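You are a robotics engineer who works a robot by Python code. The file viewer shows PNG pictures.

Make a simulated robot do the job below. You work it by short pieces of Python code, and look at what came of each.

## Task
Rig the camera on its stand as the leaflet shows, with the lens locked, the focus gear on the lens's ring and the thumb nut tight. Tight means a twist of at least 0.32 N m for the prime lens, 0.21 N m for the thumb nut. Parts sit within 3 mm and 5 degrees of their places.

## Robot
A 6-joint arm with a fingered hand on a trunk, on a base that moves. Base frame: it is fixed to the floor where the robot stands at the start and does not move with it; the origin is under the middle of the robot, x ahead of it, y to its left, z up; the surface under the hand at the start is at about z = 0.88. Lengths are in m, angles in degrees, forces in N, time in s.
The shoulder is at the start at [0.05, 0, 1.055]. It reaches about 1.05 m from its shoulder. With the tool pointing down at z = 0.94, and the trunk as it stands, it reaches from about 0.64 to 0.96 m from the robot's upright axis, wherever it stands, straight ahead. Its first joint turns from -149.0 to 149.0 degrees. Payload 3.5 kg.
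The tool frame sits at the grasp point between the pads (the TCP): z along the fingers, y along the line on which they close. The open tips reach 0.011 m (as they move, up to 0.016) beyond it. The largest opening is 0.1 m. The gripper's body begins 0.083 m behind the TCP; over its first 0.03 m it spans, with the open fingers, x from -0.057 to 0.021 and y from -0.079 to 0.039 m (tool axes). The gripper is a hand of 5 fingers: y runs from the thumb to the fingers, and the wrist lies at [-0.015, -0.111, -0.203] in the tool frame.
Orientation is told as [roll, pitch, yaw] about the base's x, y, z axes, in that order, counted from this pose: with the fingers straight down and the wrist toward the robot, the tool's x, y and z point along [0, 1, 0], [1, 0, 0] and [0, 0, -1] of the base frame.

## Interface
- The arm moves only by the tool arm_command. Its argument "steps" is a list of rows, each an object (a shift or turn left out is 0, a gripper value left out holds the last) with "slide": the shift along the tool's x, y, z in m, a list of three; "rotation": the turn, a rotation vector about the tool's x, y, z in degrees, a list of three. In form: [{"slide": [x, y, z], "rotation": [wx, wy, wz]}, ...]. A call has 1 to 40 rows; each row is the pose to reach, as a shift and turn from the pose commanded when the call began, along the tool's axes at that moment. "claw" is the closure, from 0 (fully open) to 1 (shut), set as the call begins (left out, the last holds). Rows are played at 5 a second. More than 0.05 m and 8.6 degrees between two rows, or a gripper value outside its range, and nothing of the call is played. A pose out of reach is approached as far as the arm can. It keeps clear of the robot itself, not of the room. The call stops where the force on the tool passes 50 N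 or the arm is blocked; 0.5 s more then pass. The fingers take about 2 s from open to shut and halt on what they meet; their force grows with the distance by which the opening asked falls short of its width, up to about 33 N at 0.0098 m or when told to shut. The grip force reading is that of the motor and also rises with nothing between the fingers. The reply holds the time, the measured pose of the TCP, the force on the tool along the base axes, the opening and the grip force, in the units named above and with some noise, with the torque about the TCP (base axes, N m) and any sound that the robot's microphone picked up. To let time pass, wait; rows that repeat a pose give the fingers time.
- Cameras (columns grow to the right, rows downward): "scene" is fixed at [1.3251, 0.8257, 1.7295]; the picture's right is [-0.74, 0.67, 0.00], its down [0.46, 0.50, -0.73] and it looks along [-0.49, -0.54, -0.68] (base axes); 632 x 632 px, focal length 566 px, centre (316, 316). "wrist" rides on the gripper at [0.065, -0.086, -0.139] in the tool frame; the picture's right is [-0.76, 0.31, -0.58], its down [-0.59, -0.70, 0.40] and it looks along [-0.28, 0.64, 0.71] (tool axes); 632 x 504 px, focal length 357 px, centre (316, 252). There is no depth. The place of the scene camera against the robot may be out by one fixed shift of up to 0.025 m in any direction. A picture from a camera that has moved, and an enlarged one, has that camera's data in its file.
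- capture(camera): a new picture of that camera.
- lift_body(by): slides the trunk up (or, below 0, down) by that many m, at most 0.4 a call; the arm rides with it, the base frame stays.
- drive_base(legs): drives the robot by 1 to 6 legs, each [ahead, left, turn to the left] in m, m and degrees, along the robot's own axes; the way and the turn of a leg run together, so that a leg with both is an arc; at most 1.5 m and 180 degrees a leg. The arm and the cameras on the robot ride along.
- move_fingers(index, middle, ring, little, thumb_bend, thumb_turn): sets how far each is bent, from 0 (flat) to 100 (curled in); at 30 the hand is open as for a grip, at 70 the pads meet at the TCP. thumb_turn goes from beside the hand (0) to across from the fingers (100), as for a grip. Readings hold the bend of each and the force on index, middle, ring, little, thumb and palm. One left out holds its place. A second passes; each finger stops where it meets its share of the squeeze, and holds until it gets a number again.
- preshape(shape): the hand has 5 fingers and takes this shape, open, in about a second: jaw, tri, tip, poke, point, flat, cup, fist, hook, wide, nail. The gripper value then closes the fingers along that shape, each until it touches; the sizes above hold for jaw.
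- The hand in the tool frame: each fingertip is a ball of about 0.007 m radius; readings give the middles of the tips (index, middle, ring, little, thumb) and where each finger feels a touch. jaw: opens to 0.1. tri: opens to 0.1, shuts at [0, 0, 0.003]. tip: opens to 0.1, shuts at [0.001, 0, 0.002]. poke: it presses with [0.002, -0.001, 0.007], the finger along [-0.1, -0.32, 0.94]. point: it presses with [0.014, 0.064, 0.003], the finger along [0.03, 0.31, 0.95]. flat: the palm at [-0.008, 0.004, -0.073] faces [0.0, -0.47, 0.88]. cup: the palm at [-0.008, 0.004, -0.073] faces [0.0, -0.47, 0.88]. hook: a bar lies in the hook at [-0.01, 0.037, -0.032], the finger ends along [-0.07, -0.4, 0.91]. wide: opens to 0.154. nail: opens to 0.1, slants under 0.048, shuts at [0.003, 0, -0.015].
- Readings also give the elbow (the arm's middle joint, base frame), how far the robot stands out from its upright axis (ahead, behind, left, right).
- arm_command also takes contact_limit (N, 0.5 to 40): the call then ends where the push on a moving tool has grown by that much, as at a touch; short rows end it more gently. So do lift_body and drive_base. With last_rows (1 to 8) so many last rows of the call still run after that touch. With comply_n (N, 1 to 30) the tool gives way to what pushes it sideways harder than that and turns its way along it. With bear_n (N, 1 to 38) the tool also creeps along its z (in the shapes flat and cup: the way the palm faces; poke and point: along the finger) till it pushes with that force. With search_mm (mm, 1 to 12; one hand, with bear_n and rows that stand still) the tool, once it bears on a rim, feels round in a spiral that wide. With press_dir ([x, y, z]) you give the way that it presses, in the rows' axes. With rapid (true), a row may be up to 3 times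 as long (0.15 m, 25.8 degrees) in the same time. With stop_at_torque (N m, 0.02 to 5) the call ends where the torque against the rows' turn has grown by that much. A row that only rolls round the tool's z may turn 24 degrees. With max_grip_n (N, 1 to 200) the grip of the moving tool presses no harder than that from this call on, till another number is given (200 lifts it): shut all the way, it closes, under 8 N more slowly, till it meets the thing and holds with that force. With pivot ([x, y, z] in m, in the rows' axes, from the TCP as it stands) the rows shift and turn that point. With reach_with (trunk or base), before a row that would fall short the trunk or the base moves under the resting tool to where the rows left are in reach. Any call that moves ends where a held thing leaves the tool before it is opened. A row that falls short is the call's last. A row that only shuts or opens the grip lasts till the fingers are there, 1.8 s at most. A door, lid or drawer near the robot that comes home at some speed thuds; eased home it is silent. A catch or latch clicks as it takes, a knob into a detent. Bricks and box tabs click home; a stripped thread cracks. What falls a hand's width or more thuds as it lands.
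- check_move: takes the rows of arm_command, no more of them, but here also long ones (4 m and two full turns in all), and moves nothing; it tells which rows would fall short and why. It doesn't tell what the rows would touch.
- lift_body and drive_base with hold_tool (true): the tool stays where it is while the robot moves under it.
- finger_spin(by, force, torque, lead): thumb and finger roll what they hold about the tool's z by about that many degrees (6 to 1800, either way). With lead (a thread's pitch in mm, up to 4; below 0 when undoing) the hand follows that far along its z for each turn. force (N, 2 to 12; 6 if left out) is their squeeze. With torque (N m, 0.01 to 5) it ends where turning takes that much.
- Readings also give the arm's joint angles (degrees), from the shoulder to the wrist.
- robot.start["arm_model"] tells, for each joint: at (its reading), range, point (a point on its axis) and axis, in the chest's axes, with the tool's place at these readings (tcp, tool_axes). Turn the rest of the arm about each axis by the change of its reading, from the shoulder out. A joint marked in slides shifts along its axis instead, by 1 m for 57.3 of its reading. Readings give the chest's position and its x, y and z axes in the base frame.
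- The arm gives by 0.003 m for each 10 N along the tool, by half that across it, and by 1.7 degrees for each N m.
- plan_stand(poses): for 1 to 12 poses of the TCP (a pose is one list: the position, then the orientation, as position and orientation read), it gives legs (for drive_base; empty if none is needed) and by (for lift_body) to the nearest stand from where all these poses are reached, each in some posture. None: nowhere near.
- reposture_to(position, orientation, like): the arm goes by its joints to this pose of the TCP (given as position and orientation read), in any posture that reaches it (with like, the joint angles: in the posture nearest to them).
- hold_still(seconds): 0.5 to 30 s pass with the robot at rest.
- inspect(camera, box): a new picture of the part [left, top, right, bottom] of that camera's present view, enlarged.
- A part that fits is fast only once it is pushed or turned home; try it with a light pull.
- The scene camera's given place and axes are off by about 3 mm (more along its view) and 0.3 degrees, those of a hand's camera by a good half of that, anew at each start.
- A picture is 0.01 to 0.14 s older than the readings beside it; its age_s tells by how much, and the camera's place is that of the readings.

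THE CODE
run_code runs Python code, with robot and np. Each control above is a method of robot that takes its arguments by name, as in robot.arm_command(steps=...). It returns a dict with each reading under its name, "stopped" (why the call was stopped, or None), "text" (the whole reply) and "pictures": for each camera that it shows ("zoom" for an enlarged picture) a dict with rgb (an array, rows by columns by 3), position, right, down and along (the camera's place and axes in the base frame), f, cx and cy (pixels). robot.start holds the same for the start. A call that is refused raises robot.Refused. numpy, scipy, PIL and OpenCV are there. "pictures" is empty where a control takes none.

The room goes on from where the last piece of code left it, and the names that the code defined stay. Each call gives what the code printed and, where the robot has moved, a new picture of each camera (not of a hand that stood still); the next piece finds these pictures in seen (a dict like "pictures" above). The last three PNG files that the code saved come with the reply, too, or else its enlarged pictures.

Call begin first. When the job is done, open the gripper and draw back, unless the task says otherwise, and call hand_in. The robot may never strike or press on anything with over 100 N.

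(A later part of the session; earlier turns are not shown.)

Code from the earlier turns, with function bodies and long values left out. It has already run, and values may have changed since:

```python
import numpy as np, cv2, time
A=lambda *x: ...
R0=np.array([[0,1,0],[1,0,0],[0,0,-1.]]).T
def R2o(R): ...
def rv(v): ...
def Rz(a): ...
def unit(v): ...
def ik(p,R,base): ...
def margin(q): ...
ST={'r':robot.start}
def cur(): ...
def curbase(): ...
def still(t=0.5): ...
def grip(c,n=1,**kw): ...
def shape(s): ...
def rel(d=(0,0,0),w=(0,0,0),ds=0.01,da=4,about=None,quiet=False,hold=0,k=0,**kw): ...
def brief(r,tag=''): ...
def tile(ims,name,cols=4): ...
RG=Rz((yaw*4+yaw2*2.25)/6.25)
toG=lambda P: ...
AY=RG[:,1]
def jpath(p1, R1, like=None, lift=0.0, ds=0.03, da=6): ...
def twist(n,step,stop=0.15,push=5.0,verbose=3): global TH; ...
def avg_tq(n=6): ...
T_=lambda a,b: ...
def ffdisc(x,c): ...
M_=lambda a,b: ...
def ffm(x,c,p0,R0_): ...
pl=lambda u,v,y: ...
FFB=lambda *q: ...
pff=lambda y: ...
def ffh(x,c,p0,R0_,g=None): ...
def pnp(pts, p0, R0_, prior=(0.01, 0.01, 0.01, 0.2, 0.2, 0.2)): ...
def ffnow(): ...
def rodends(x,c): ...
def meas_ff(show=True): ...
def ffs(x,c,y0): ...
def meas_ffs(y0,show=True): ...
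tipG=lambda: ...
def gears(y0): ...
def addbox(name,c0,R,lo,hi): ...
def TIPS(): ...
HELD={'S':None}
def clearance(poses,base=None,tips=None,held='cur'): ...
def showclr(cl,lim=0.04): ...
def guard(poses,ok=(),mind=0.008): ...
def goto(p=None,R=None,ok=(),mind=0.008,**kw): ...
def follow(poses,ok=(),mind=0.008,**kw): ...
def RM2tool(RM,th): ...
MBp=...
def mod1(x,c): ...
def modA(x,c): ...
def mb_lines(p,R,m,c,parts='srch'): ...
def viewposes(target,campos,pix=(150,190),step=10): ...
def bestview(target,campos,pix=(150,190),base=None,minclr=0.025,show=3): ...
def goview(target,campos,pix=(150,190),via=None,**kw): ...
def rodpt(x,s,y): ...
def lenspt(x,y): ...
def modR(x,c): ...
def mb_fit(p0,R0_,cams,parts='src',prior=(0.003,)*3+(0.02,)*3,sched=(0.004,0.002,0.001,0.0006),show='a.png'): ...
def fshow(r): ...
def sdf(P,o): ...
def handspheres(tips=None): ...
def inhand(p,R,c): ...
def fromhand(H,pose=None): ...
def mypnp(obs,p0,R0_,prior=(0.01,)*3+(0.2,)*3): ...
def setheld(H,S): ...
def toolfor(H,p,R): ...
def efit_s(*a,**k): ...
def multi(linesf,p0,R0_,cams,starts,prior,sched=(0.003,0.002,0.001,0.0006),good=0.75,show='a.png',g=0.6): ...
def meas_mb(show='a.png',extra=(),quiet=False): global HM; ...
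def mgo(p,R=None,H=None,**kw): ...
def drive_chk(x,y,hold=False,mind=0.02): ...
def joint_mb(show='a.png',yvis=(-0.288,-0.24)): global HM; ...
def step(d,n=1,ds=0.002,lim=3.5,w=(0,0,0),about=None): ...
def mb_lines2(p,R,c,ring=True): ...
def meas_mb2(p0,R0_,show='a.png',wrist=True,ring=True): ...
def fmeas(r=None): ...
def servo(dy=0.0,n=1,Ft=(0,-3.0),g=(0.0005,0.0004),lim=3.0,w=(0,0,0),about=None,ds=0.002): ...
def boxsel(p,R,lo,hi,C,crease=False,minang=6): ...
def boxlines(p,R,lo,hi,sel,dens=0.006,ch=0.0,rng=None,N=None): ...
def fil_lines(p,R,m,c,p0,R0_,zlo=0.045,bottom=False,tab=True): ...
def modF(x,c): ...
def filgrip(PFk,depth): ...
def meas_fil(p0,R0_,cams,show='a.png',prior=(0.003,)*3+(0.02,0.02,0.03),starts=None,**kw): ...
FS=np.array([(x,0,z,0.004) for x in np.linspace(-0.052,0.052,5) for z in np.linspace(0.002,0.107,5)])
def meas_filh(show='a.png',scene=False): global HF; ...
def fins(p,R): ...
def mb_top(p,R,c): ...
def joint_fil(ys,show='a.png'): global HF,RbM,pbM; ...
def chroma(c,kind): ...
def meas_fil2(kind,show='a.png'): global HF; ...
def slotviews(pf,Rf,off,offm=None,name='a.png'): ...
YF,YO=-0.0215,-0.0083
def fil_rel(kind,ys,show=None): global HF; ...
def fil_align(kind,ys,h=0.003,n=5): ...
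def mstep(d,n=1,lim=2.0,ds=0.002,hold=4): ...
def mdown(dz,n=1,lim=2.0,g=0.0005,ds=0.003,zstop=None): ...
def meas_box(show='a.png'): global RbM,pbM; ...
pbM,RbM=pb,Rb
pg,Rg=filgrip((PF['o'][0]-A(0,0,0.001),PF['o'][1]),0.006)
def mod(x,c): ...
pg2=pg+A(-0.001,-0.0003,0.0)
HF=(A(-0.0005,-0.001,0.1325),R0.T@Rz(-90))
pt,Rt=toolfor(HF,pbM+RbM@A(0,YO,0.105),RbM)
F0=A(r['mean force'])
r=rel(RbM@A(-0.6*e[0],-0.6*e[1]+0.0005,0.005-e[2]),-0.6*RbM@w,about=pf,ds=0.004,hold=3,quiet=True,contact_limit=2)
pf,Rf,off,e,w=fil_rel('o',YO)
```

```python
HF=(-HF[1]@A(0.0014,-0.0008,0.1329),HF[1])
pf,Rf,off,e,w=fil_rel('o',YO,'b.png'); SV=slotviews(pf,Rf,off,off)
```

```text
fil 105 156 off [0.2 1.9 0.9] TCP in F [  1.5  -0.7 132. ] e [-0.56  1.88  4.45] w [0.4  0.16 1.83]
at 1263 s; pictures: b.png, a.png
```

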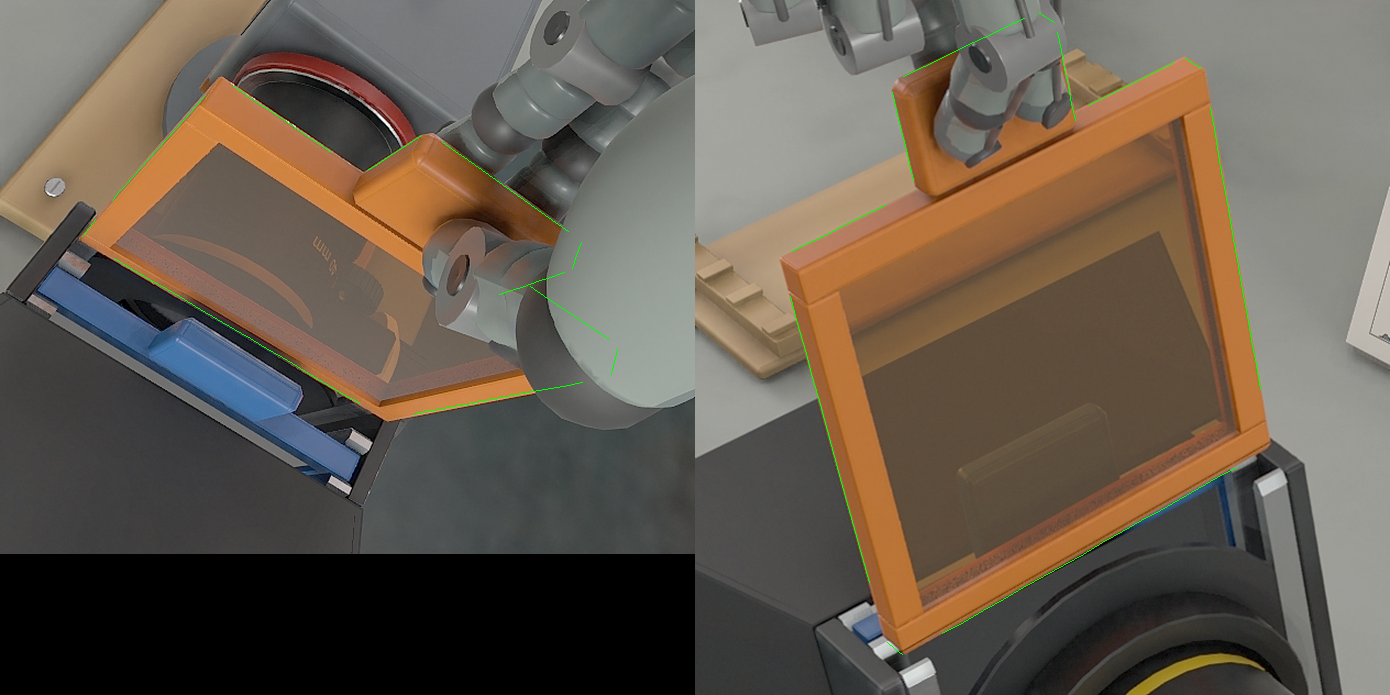

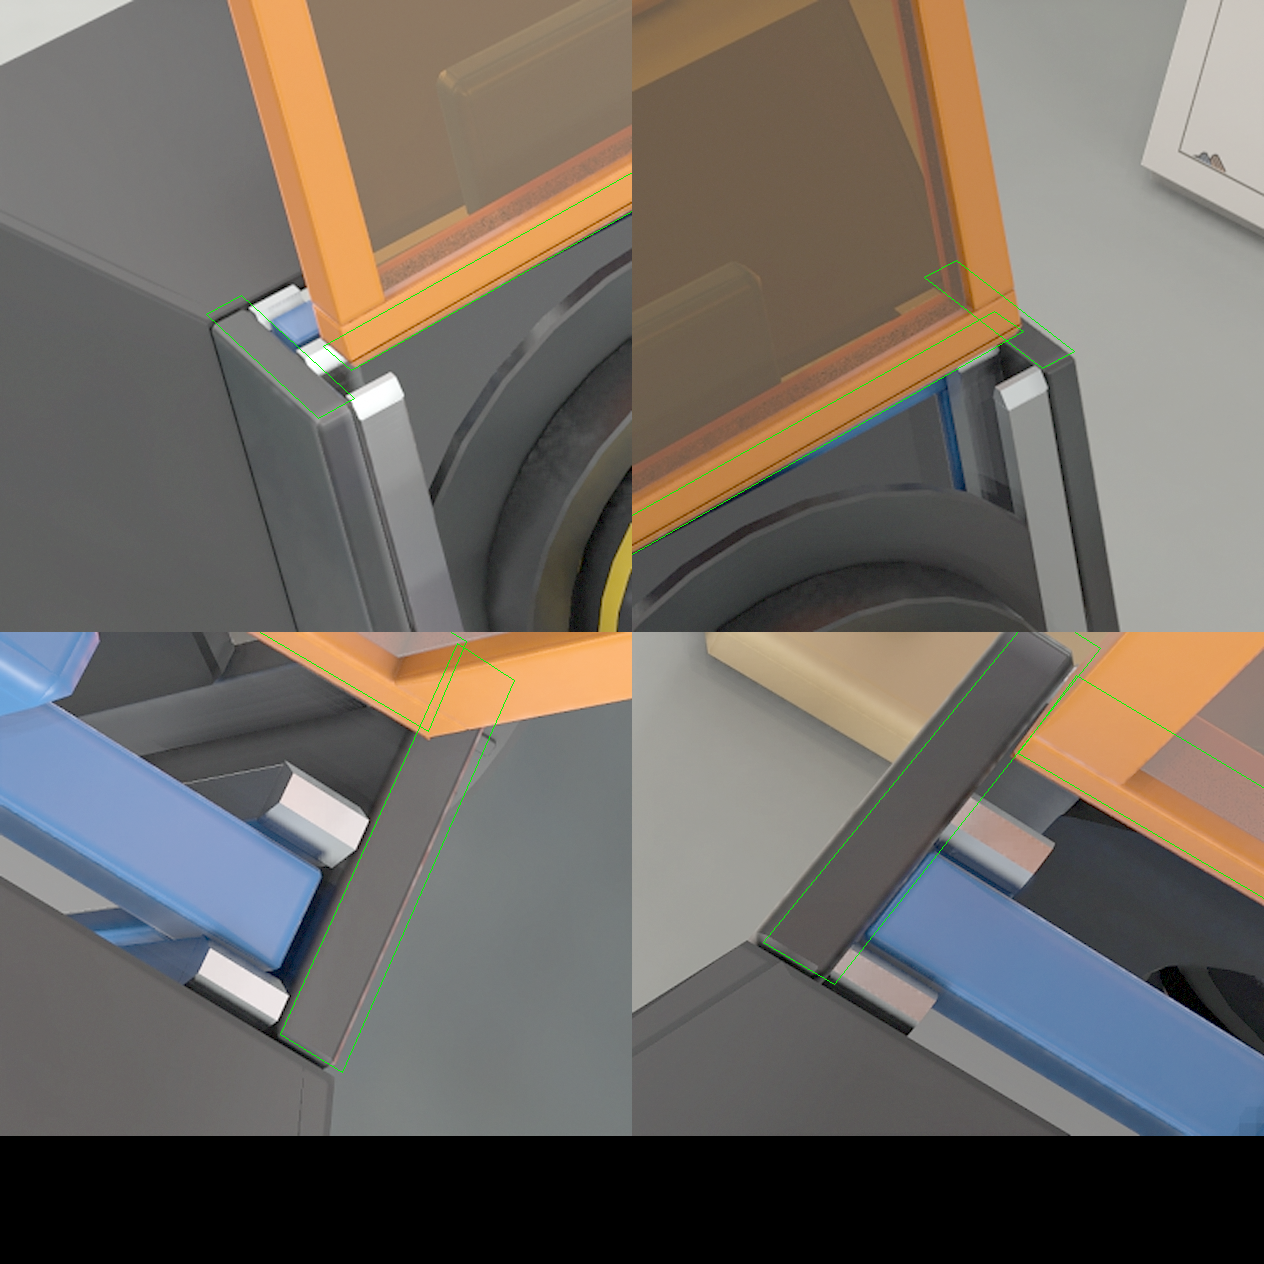

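```python
rel(RbM@A(0.0001,-0.0025,-0.003),RbM@A(-0.2,0,-1.6),about=pf,ds=0.002,hold=4,quiet=True); print(RbM.T@(A(ST['r']['mean force'])-F0))
mstep((0,0,-0.002),6,lim=1.5)
pf,Rf,off,e,w=fil_rel('o',YO); SV=slotviews(pf,Rf,off,off)
```

```text
[-0.0822 -0.112   0.2926]
  F in M [-0.8 -7.6 59.7] dF [-0.1 -0.2  0.3] T [0.03 0.01 0.04]  []
  F in M [ 1.5 -7.3 56.9] dF [0.1 0.2 0.2] T [0.01 0.01 0.02]  []
  F in M [-0.8 -7.7 54.6] dF [ 0.1 -0.2 -0.2] T [-0.04  0.01 -0.  ]  []
  F in M [ 0.7 -8.1 52.7] dF [ 0.3 -0.3 -0.3] T [ 0.   -0.   -0.02]  []
  F in M [-0.6 -9.  50.9] dF [ 0.  -0.2 -0.2] T [ 0.    0.04 -0.02]  []
  F in M [-0.6 -7.3 49.7] dF [0.2 0.2 0. ] T [ 0.03 -0.04  0.01]  []
  fil 92 156 off [-0.3  2.6  1.2] TCP in F [  2.   -0.  132.6] e [ -1.22  -2.28 -10.1 ] w [ 0.08  0.27 -0.48]
at 1271 s; pictures: scene, wrist, a.png
```

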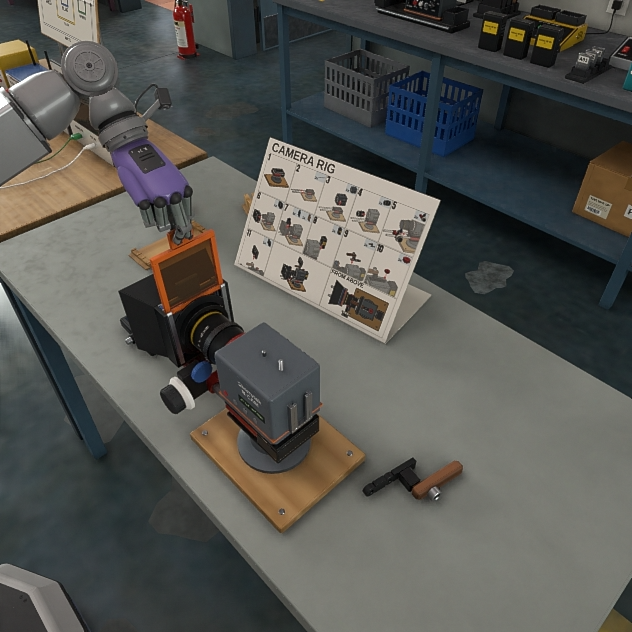

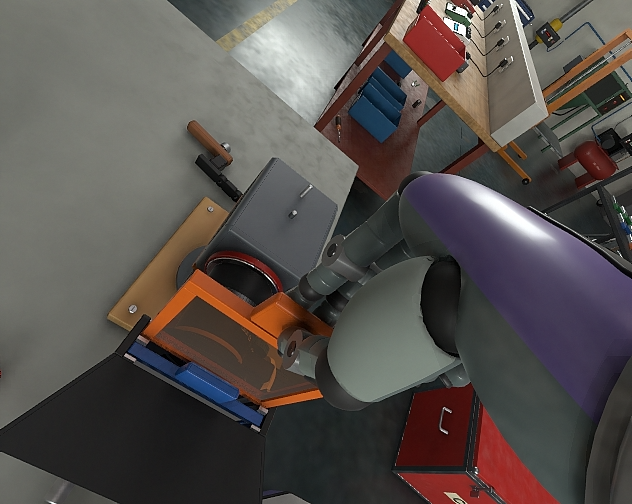

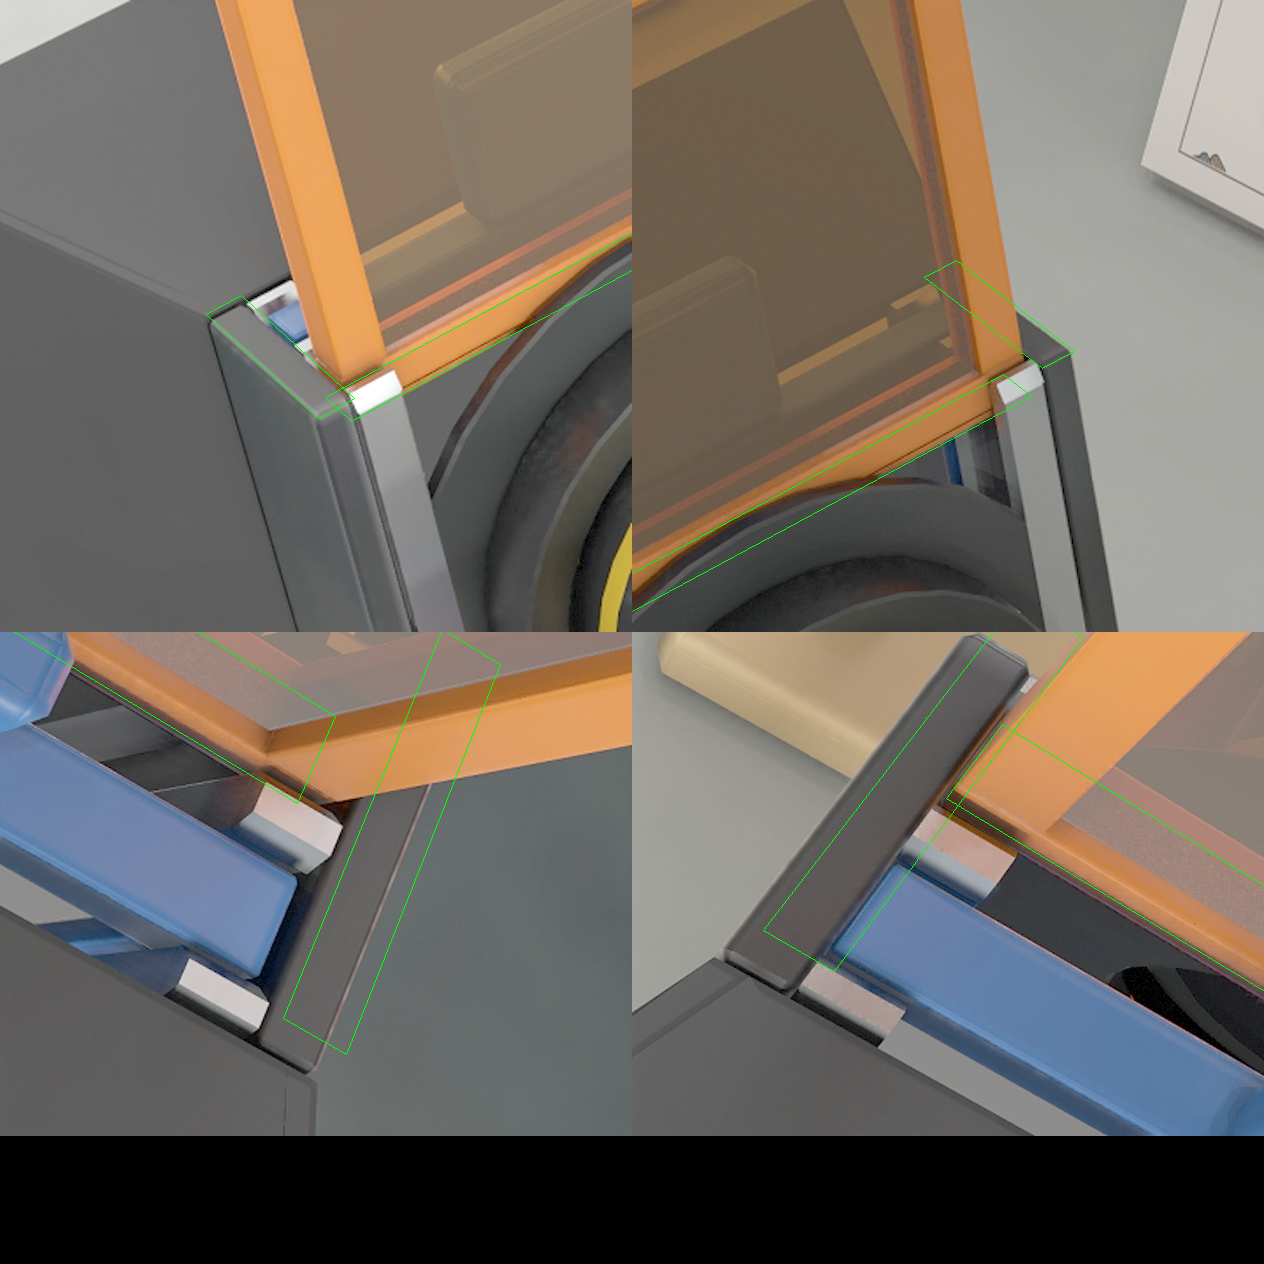

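```python
rel(RbM@A(0,0.0005,0),hold=4,quiet=True)
ok=mdown(-0.008,9,lim=2.5)
while ok and (RbM.T@(fromhand(HF)[0]-pbM))[2]>-0.034: ok=mdown(-0.003,1,lim=1.5)
brief(ST['r'])
z=look('scene',pbM+RbM@A(0,-0.02,0.06),0.14,'b.png',1.0)
r=grip(1,n=4,max_grip_n=3); r=grip(1,n=8,max_grip_n=1); r=grip(0.8,n=4,max_grip_n=3)
HELD['S']=None
rel((0,0,0.03),ds=0.006,contact_limit=2.5,quiet=True); rel((0,0,0.05),quiet=True); still(0.5)
pb,Rb=meas_box()
```

```text
F in M [-1.3 -6.  40.4] dF [-0.1  0.1 -0. ] T [-0.03 -0.01 -0.01]  []
  F in M [-1.2 -8.  32.6] dF [ 0.2 -0.1 -0. ] T [-0.    0.    0.02]  []
  F in M [-0.5 -7.  24.8] dF [-0.2  0.1  0.1] T [ 0.01 -0.01  0.  ]  []
  F in M [-1.5 -9.3 16.8] dF [ 0.4 -0.   0.1] T [ 0.03 -0.    0.  ]  []
  F in M [-2.2 -7.9  8.2] dF [ 0.4 -0.1  0. ] T [ 0.03  0.01 -0.  ]  []
  F in M [-1.7 -6.8 -1.1] dF [-0.2  0.2  0. ] T [0.02 0.03 0.03]  []
  F in M [-1.1 -7.8 -7.8] dF [-0.1  0.  -0.2] T [ 0.   -0.   -0.01]  []
  F in M [ -0.   -6.8 -15. ] dF [-0.3  0.1 -0. ] T [ 0.01 -0.   -0.03]  []
  F in M [ -1.   -8.2 -23.7] dF [0.  0.2 0. ] T [0.01 0.04 0.03]  []
  F in M [ -0.9  -7.2 -26.5] dF [-0.2  0.1  0.1] T [ 0.03 -0.01 -0.02]  []
  F in M [ -0.2  -7.  -31.1] dF [-0.5 -0.1  0. ] T [-0.04  0.   -0.01]  []
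  F in M [  0.7  -6.4 -32.7] dF [-0.3 -0.1  0. ] T [-0.02  0.01 -0.  ]  []
  F in M [ -0.8  -7.2 -34.8] dF [ 0.  -0.2  3.5] T [-0.05  0.05  0.03]  []
 t=1290.6 p=[1.0105, 0.1833, 1.15] o=[1.2, -0.9, 91.3] F=[0.0, -0.29, 2.24] T=[-0.05, 0.05, 0.03] w=0.0026 g=12.0 touch: [[0.0089, 0.0031, 0.0025], [-0.0095, 0.0035, 0.0032], -, -, [0.0009, -0.0078, 0.0058]]
grip t=1291.9 p=[1.0105, 0.1834, 1.1499] o=[1.2, -0.9, 91.3] F=[-0.19, 0.01, 2.16] T=[-0.02, 0.0, 0.0] w=0.0052 g=3.2 touch: [[0.0095, 0.0028, 0.0034], [-0.0089, 0.0024, 0.004], -, -, [0.0019, -0.0079, 0.0055]]
  ff [2.1, 2.2, 0.0, 0.0, 7.9, 0.0]
grip t=1293.6 p=[1.0105, 0.1832, 1.1503] o=[1.2, -0.9, 91.3] F=[0.11, 0.0, 2.77] T=[-0.05, 0.02, 0.01] w=0.0039 g=1.6 touch: [[0.0096, 0.0032, 0.0029], [-0.0077, 0.003, 0.0038], -, -, [0.0021, -0.0095, 0.0077]]
  ff [1.0, 1.0, 0.0, 0.0, 7.3, 0.1]
grip t=1296.5 p=[1.0102, 0.1835, 1.1505] o=[1.2, -0.9, 91.3] F=[0.13, -0.19, 0.45] T=[0.02, 0.03, -0.03] w=0.0189 g=0.1 
  ff [0.1, 0.0, 0.1, 0.0, 0.0, 0.0]
  box 76 87 G [   0.5 -174.  1052.5] rot [ 1.46  0.25 -1.14] clamp [  -0.1 -184.8  967.2]
at 1300 s; pictures: scene, wrist, b.png, a.png
```

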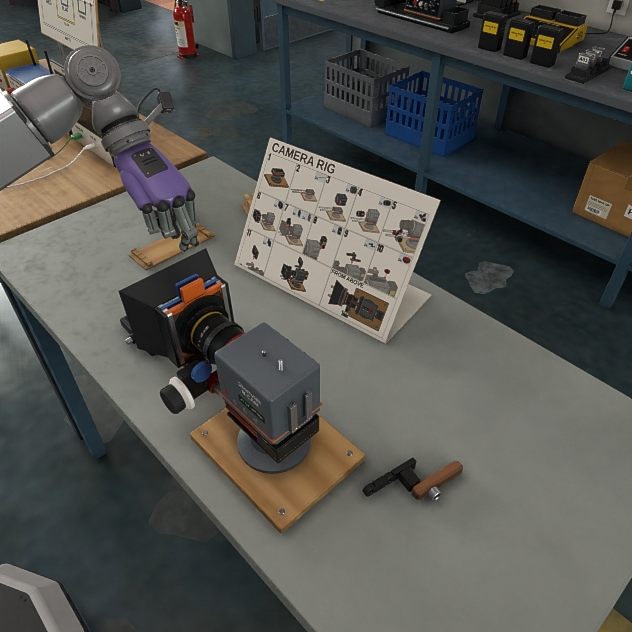

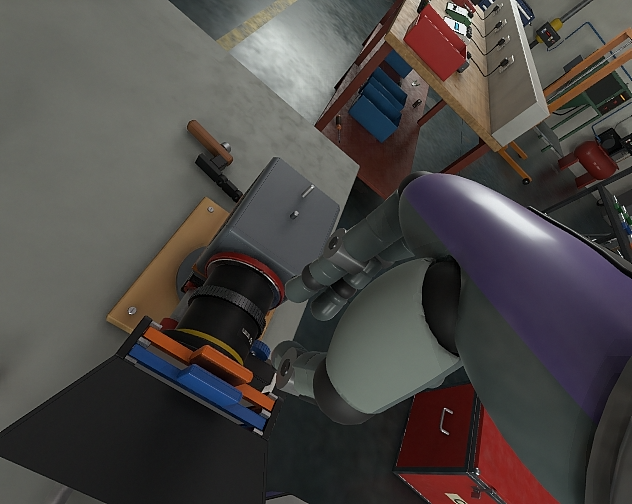

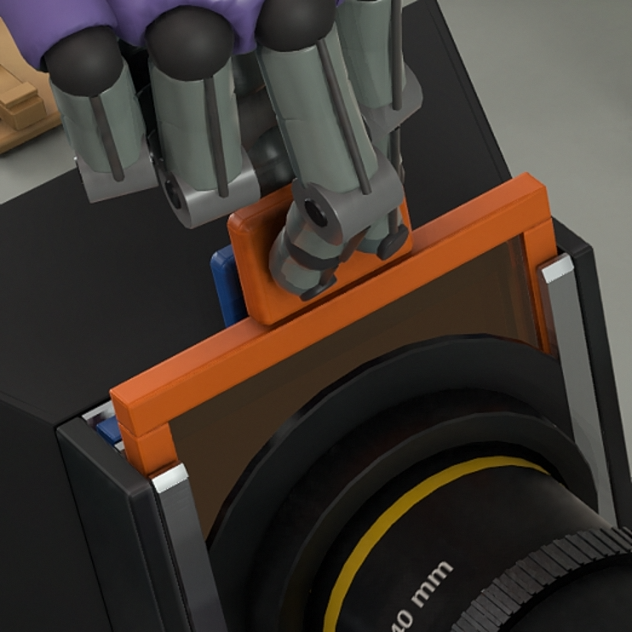

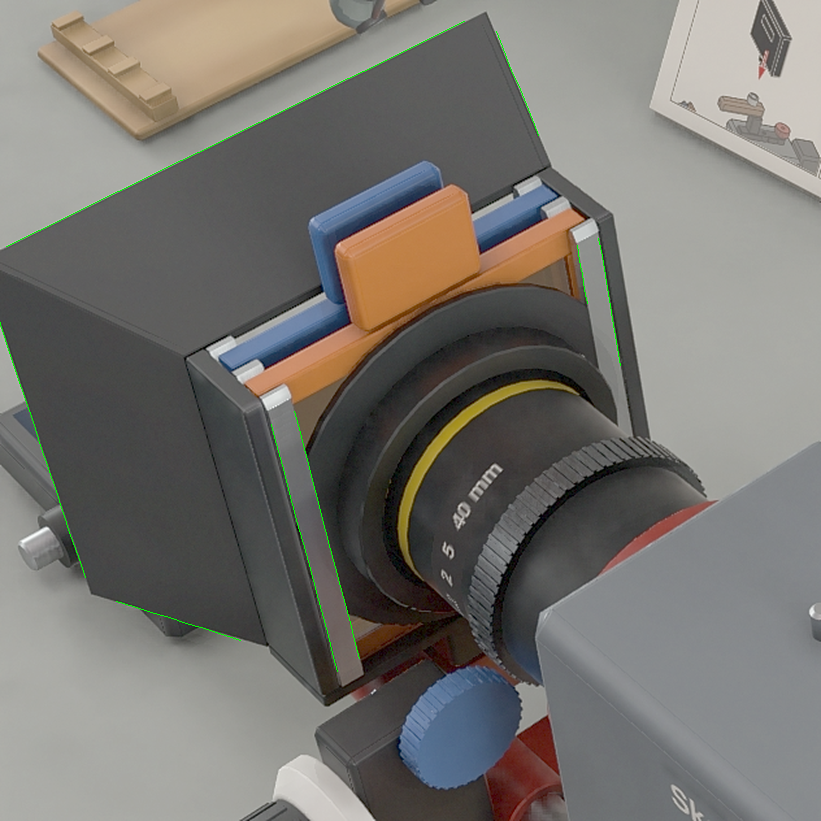

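```python
pbM,RbM=pb,Rb
goto(A(1.0,0.02,1.26),quiet=True); shape('poke'); fshow(ST['r'])
addbox('mb',pbM,RbM,(-0.085,-0.098,-0.066),(0.085,-0.032,0.066)); addbox('stage',pbM,RbM,(-0.061,-0.032,-0.098),(0.061,0.012,0.059))
tipc=TIPS()[0]; df=unit([-0.1,-0.32,0.94])
edge=pbM+RbM@A(0,MBp['yh'],-0.065); print(toG(edge))
def alignv(a,b):
    ax=np.cross(a,b); return rv(np.degrees(np.arctan2(np.linalg.norm(ax),a@b))*unit(ax))
res=[]
for el in(35,45):
    d=RG@A(0,np.cos(np.radians(el)),-np.sin(np.radians(el)))
    for ph in range(0,360,20):
        R=rv(ph*d)@alignv(df,d); p=edge-AY*0.007-R@tipc
        for b in[curbase(),A(1.72,-0.3,180,1.21),A(1.6,-0.45,180,1.21)]:
            q=max(ik(p,R,b),key=margin)
            if margin(q)>8: 
                cl=clearance([(p-AY*0.01,R)],b); res.append((el,ph,p,R,b)); print(el,ph,b[:2].round(2),R2o(R).round(0),q.round(0),round(margin(q)),showclr(cl,0.03)); break
```

```text
tips [[0.0014, 0.004, 0.0012], [-0.0092, -0.0098, -0.029], [-0.0242, -0.015, -0.0357], [-0.0363, -0.0126, -0.041], [0.0104, 0.0, -0.0357]] bend [72.0, 89.0, 91.0, 91.0, 100.0, 93.0] ff [0.1, 0.0, 0.1, 0.1, 0.1, 0.0] poke
[-0.0017 -0.2691  0.985 ]
35 20 [ 1.72 -0.  ] [  5.  36. -90.] [  6.  90.   0.  12.   0. -94. -93.] 21 {'rods': (1, 'finger0'), 'mb': (6, 'wrist')}
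35 40 [ 1.72 -0.  ] [ -15.   33. -113.] [  6.  91.   0.   9.   2. -78. -82.] 35 {'rods': (1, 'finger0'), 'mb': (6, 'wrist')}
35 60 [ 1.72 -0.  ] [ -30.   23. -132.] [  6.  89.   0.   5.  -0. -60. -70.] 22 {'rods': (1, 'finger0'), 'mb': (4, 'finger3')}
35 80 [ 1.72 -0.  ] [ -41.   11. -146.] [  4.  85.   0.   3. -10. -41. -51.] 10 {'rods': (1, 'finger0'), 'mb': (3, 'finger3')}
35 100 [ 1.72 -0.3 ] [ -48.   -4. -158.] [ 32.  82.   0.   6.  24. -23. -86.] 24 {'rods': (1, 'finger0'), 'mb': (5, 'finger3')}
35 120 [ 1.72 -0.3 ] [ -52.  -20. -169.] [ 30.  76.   0.   5. -20.  -1. -30.] 20 {'rods': (1, 'finger0'), 'mb': (8, 'finger0')}
35 140 [ 1.72 -0.  ] [ -54.  -36. -180.] [  -7.   69.    0.    2. -106.  -50.   75.] 10 {'rods': (1, 'finger0'), 'mb': (8, 'finger0'), 'monitor': (29, 'cam')}
35 160 [ 1.72 -0.  ] [-50. -52. 166.] [ -10.   66.    0.    5. -111.  -69.   91.] 21 {'rods': (1, 'finger0'), 'monitor': (3, 'cam'), 'mb': (8, 'finger0'), 'table': (27, 'cam')}
35 180 [ 1.72 -0.  ] [-35. -67. 142.] [ -12.   65.    0.    9. -110.  -88.  103.] 27 {'monitor': (-1, 'cam'), 'rods': (1, 'finger0'), 'table': (6, 'arm'), 'mb': (8, 'finger0')}
35 200 [ 1.72 -0.  ] [ 10. -74.  87.] [ -12.   66.    0.   12. -107. -104.  114.] 11 {'table': (-12, 'arm'), 'monitor': (-1, 'wrist'), 'rods': (1, 'finger0'), 'mb': (8, 'finger0')}
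35 220 [ 1.72 -0.3 ] [ 51. -65.  37.] [  14.   68.    0.   16. -109.  -96.  131.] 13 {'table': (-12, 'arm'), 'monitor': (-2, 'wrist'), 'rods': (1, 'finger0'), 'mb': (8, 'finger0'), 'cradle': (21, 'arm')}
35 240 [ 1.6  -0.45] [ 64. -50.  15.] [  28.   69.    0.   15. -102.  -95.  146.] 14 {'cradle': (-9, 'arm'), 'rods': (1, 'finger0'), 'table': (4, 'arm'), 'mb': (8, 'finger0'), 'monitor': (13, 'wrist')}
45 20 [ 1.72 -0.  ] [ 11.  26. -82.] [   8.   90.    0.   14.    9. -102. -100.] 13 {'mb': (-12, 'wrist'), 'rods': (1, 'finger0')}
45 40 [ 1.72 -0.  ] [  -5.   25. -103.] [ 10.  91.   0.  10.  12. -86. -89.] 29 {'mb': (-9, 'wrist'), 'rods': (1, 'finger0')}
45 60 [ 1.72 -0.  ] [ -19.   19. -123.] [ 10.  90.   0.   7.  12. -69. -79.] 28 {'mb': (-12, 'wrist'), 'rods': (1, 'finger0')}
45 80 [ 1.72 -0.  ] [ -29.   10. -139.] [  9.  88.   0.   4.   8. -50. -65.] 15 {'mb': (-12, 'wrist'), 'rods': (1, 'finger0')}
45 100 [ 1.72 -0.3 ] [ -37.   -2. -154.] [ 35.  85.   0.   8.  30. -39. -88.] 31 {'mb': (-6, 'finger3'), 'rods': (1, 'finger0')}
45 120 [ 1.72 -0.3 ] [ -41.  -16. -168.] [ 32.  80.   0.   6.  30. -17. -77.] 23 {'mb': (-1, 'finger3'), 'rods': (1, 'finger0')}
45 140 [ 1.72 -0.3 ] [-42. -30. 179.] [  28.   76.    0.    5. -109.   -7.   74.] 20 {'rods': (1, 'finger0'), 'mb': (8, 'finger0')}
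45 160 [ 1.72 -0.  ] [-39. -44. 162.] [  -9.   70.    0.    3. -101.  -58.   85.] 14 {'rods': (1, 'finger0'), 'mb': (8, 'finger0')}
45 180 [ 1.72 -0.  ] [-27. -56. 139.] [ -11.   69.    0.    7. -102.  -77.   98.] 26 {'rods': (1, 'finger0'), 'mb': (8, 'finger0')}
45 200 [ 1.72 -0.  ] [ -3. -63. 104.] [-12.  69.   0.  10. -99. -95. 109.] 20 {'rods': (1, 'finger0'), 'mb': (8, 'finger0'), 'monitor': (30, 'arm')}
45 220 [ 1.72 -0.3 ] [ 27. -61.  63.] [  13.   70.    0.   14. -103.  -86.  124.] 21 {'rods': (1, 'finger0'), 'mb': (8, 'finger0'), 'table': (26, 'arm'), 'monitor': (29, 'wrist')}
45 240 [ 1.72 -0.3 ] [ 46. -51.  33.] [  13.   73.    0.   17.  -94. -100.  133.] 8 {'rods': (1, 'finger0'), 'mb': (8, 'finger0'), 'cradle': (20, 'arm')}
45 260 [ 1.6  -0.45] [ 53. -38.  14.] [ 27.  74.   0.  16. -87. -99. 145.] 11 {'rods': (1, 'finger0'), 'mb': (8, 'finger0')}
at 1304 s; pictures: scene, wrist
```

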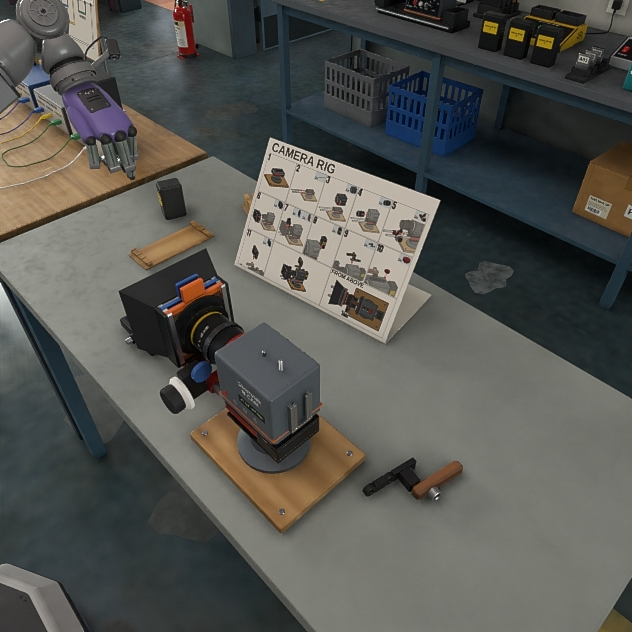

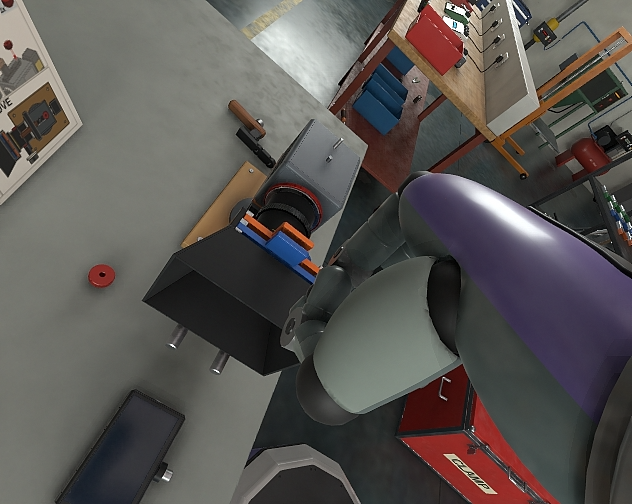

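```python
el=48; d=RG@A(0,np.cos(np.radians(el)),-np.sin(np.radians(el))); Rpk=rv(175*d)@alignv(df,d)
edge=pbM+RbM@A(0,MBp['yh'],-0.0655)+A(0,0,-0.0005)
ppk=edge-AY*0.007-Rpk@tipc
print(R2o(Rpk),max(ik(ppk,Rpk,curbase()),key=margin).round(0),showclr(clearance([(ppk,Rpk)]),0.06))
p1=ppk-AY*0.06+A(0,0,0.10)
poses,q0,q1=jpath(p1,Rpk); follow(poses,mind=0.015)
goto(ppk-AY*0.035,Rpk,ok=('rods',),ds=0.015); goto(ppk-AY*0.012,Rpk,ok=('rods',),ds=0.006,contact_limit=2,mind=0.003); still(0.5)
cw=look('wrist',edge,0.1); 
draw(bright(cw,0.5),'a.png',[pbM+A([(-0.085,MBp['yh'],-0.066),(0.085,MBp['yh'],-0.066)])@RbM.T,circle(cur()[0]+cur()[1]@tipc,cw['position']-edge,0.007)],[edge],s=1.4);
```

```text
[-29.4961 -49.6596 147.0363] [-10.  70.   0.   5. -99. -68.  93.] {'mb': (-2, 'finger0'), 'rods': (0, 'finger0'), 'monitor': (40, 'cam')}
{'mb': (29, 'finger0')}
14 rows; sweep [ 0.9249 -0.1663  1.0164] [1.1335 0.1384 1.3968] margin 7.0
follow t=1306.7 p=[1.0141, 0.0284, 1.0824] o=[-29.5, -49.7, 147.1] F=[-0.2, -0.8, -0.7] T=[0.03, -0.02, 0.02] w=0.0001 g=0.0 
goto t=1308.9 p=[1.0134, 0.0552, 0.9819] o=[-29.4, -49.6, 146.9] F=[-0.6, -0.4, -0.2] T=[0.02, 0.02, 0.0] w=0.0001 g=0.1 
goto t=1310.5 p=[1.0133, 0.0772, 0.9806] o=[-29.4, -49.6, 146.8] F=[0.5, 0.7, -0.9] T=[-0.01, -0.02, 0.0] w=0.0001 g=0.2
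at 1311 s; pictures: scene, wrist, a.png
```

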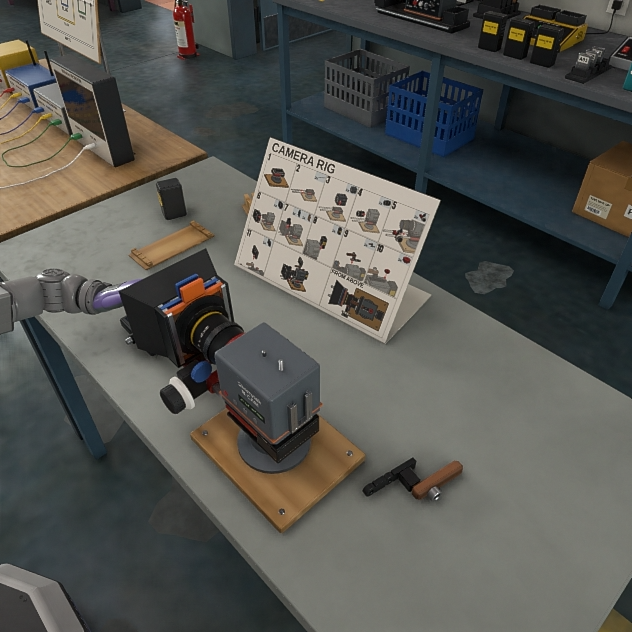

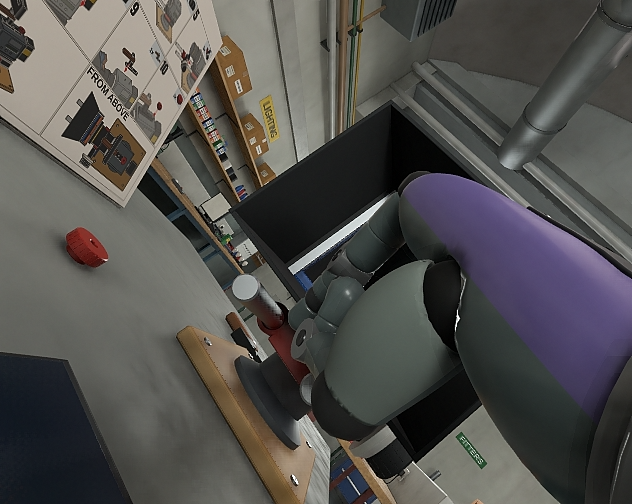

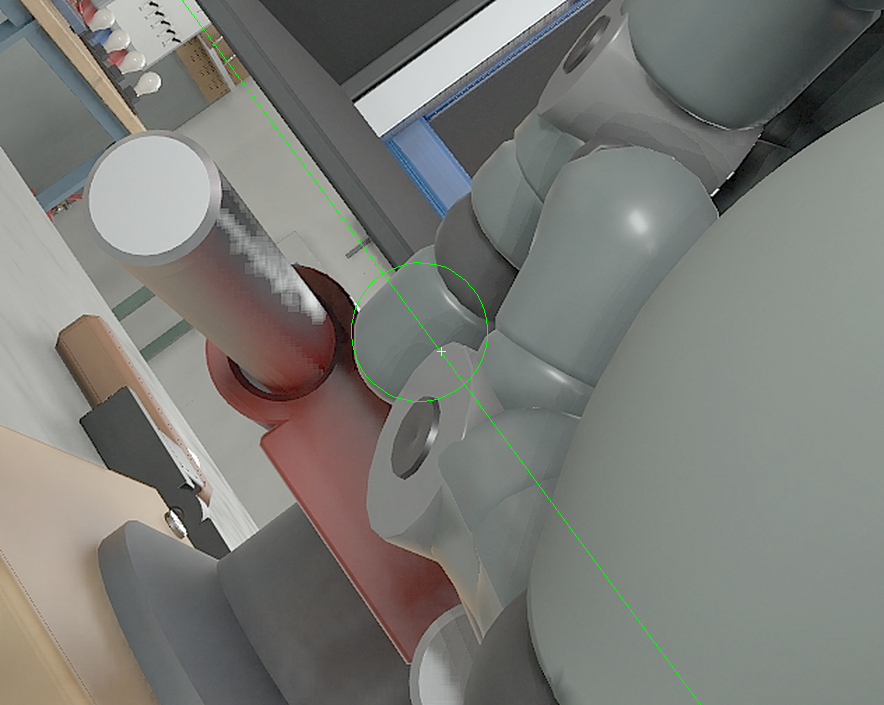

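```python
tipw=cur()[0]+cur()[1]@tipc; dz=(edge[2]+0.0037)-tipw[2]; print(dz,toG(tipw),toG(edge))
rel((0,0,dz),ds=0.002,quiet=True); r=still(1); F0=A(r['mean force'])
step((0,0.003,0),3,lim=0.8)
for i in range(9):
    ok=step((0,0.001,0),1,lim=4.0)
    F=fmeas()-RG.T@F0
    if abs(F[1])>0.7: pb,Rb=meas_box(None)
    if not ok: break
brief(ST['r']); pb,Rb=meas_box()
```

```text
0.0051244122773900225 [-0.0013 -0.2886  0.9826] [-0.0017 -0.2691  0.984 ]
  G [   2.4 -287.4  987.3] dF [0.3 0.4 0.1] T [ 0.01 -0.01  0.01]  []
  G [   1.3 -283.6  987.9] dF [-0.   0.3 -0. ] T [-0.02  0.02  0.02]  []
  G [   2.2 -280.3  987.2] dF [0.3 0.1 0.2] T [-0.02  0.02  0.  ]  []
  G [   1.5 -279.4  987.6] dF [0.2 0.3 0.5] T [-0.01 -0.02  0.  ]  []
  G [   1.9 -279.7  987. ] dF [ 0.1 -0.3  0.2] T [ 0.01 -0.    0.01]  []
  G [   1.7 -278.   987.2] dF [-0.1 -1.4  0.4] T [-0.03  0.04  0.01]  []
  box 76 87 G [   0.4 -173.9 1052.5] rot [ 1.52  0.19 -1.19] clamp [  -0.2 -184.6  967.2]
  G [   1.4 -277.9  987.2] dF [-0.1 -2.4 -0.2] T [ 0.01  0.01 -0.03]  []
  box 77 87 G [   0.4 -173.6 1052.5] rot [ 1.48  0.2  -1.24] clamp [  -0.2 -184.4  967.2]
  G [   2.4 -277.2  988.1] dF [-0.  -2.7 -0.8] T [-0.01  0.02  0.04]  []
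  box 78 87 G [   0.6 -171.7 1052.5] rot [ 1.32  0.28 -1.31] clamp [  -0.1 -182.7  967.2]
  G [   1.6 -274.9  988.6] dF [ 0.7 -2.9 -0.1] T [ 0.03 -0.01  0.  ]  []
  box 78 87 G [   0.5 -171.5 1052.5] rot [ 1.36  0.25 -1.36] clamp [  -0.1 -182.5  967.2]
  G [   2.2 -274.1  987.3] dF [-0.2 -0.6  0.2] T [ 0.    0.01 -0.03]  []
  G [   2.2 -274.5  986.9] dF [ 0.9 -3.8 -0.7] T [-0.03  0.    0.01]  []
  box 76 87 G [   0.4 -171.5 1052.5] rot [ 1.52  0.24 -1.21] clamp [  -0.2 -182.2  967.2]
  G [   1.7 -271.7  987.6] dF [ 0.1 -3.2 -0.1] T [-0.   -0.04 -0.03]  []
  box 73 87 G [  -0.1 -171.9 1052.7] rot [ 2.25  0.15 -0.49] clamp [  -0.4 -181.6  967.2]
 t=1329.1 p=[1.0122, 0.0958, 0.9876] o=[-29.4, -49.6, 146.8] F=[0.16, -3.34, -0.18] T=[0.0, -0.04, -0.03] w=0.0001 g=0.0 touch: [[-0.0018, -0.0018, 0.0058], -, -, -, -]
  box 73 87 G [  -0.1 -171.9 1052.7] rot [ 2.29  0.16 -0.5 ] clamp [  -0.4 -181.5  967.2]
at 1329 s; pictures: scene, wrist, a.png
```

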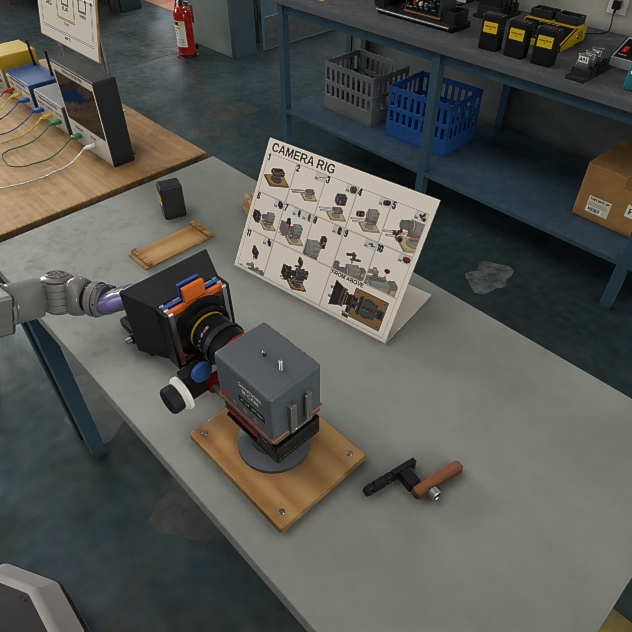

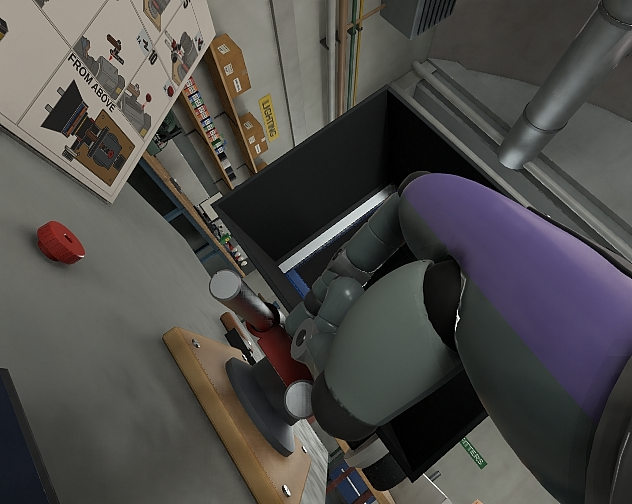

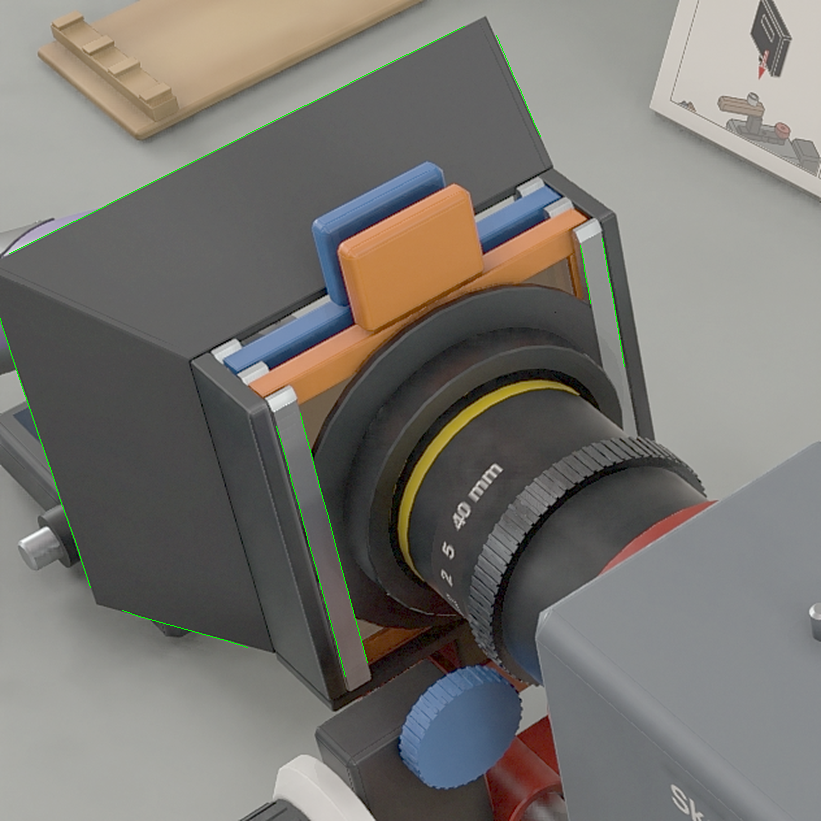

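```python
step((0,-0.003,0),2,lim=9); rel(-AY*0.02,quiet=True); still(0.5)
pb,Rb=meas_box(None); pbM,RbM=pb,Rb
top=pbM+RbM@A(0,MBp['yh'],0.066)
p=top-AY*0.03-Rpk@tipc
print(showclr(clearance([(p,Rpk),(p+AY*0.023,Rpk)]),0.03))
goto(p,Rpk,ok=('rods',),ds=0.015); goto(p+AY*0.013,Rpk,ds=0.005,mind=0.004); still(0.5)
cw=look('wrist',top,0.1); cs=look('scene',top,0.1); tipw=cur()[0]+cur()[1]@tipc
L=[pbM+A([(-0.085,MBp['yh'],0.066),(0.085,MBp['yh'],0.066)])@RbM.T]
tile([draw(bright(c,0.5),None,L+[circle(tipw,c['position']-tipw,0.007)],[top]) for c in(cw,cs)],'a.png',2)
```

```text
G [   2.8 -274.5  987.4] dF [ 0.2 -1.8 -0.8] T [ 0.01  0.01 -0.01]  []
  G [   3.4 -275.8  987.7] dF [ 0.1  0.1 -0.1] T [-0.01  0.02  0.02]  []
  box 73 87 G [   0.1 -171.7 1052.8] rot [ 2.19  0.15 -0.59] clamp [  -0.2 -181.5  967.3]
{'mb': (-2, 'finger0')}
goto t=1335.8 p=[1.0128, 0.0649, 1.1131] o=[-29.3, -49.5, 146.8] F=[1.0, -0.2, -0.8] T=[0.01, 0.01, 0.0] w=0.0001 g=0.0 
goto t=1337.1 p=[1.0126, 0.0784, 1.1133] o=[-29.3, -49.7, 146.9] F=[-0.1, -0.1, -0.1] T=[0.0, 0.03, -0.01] w=0.0001 g=0.1
at 1338 s; pictures: scene, wrist, a.png
```

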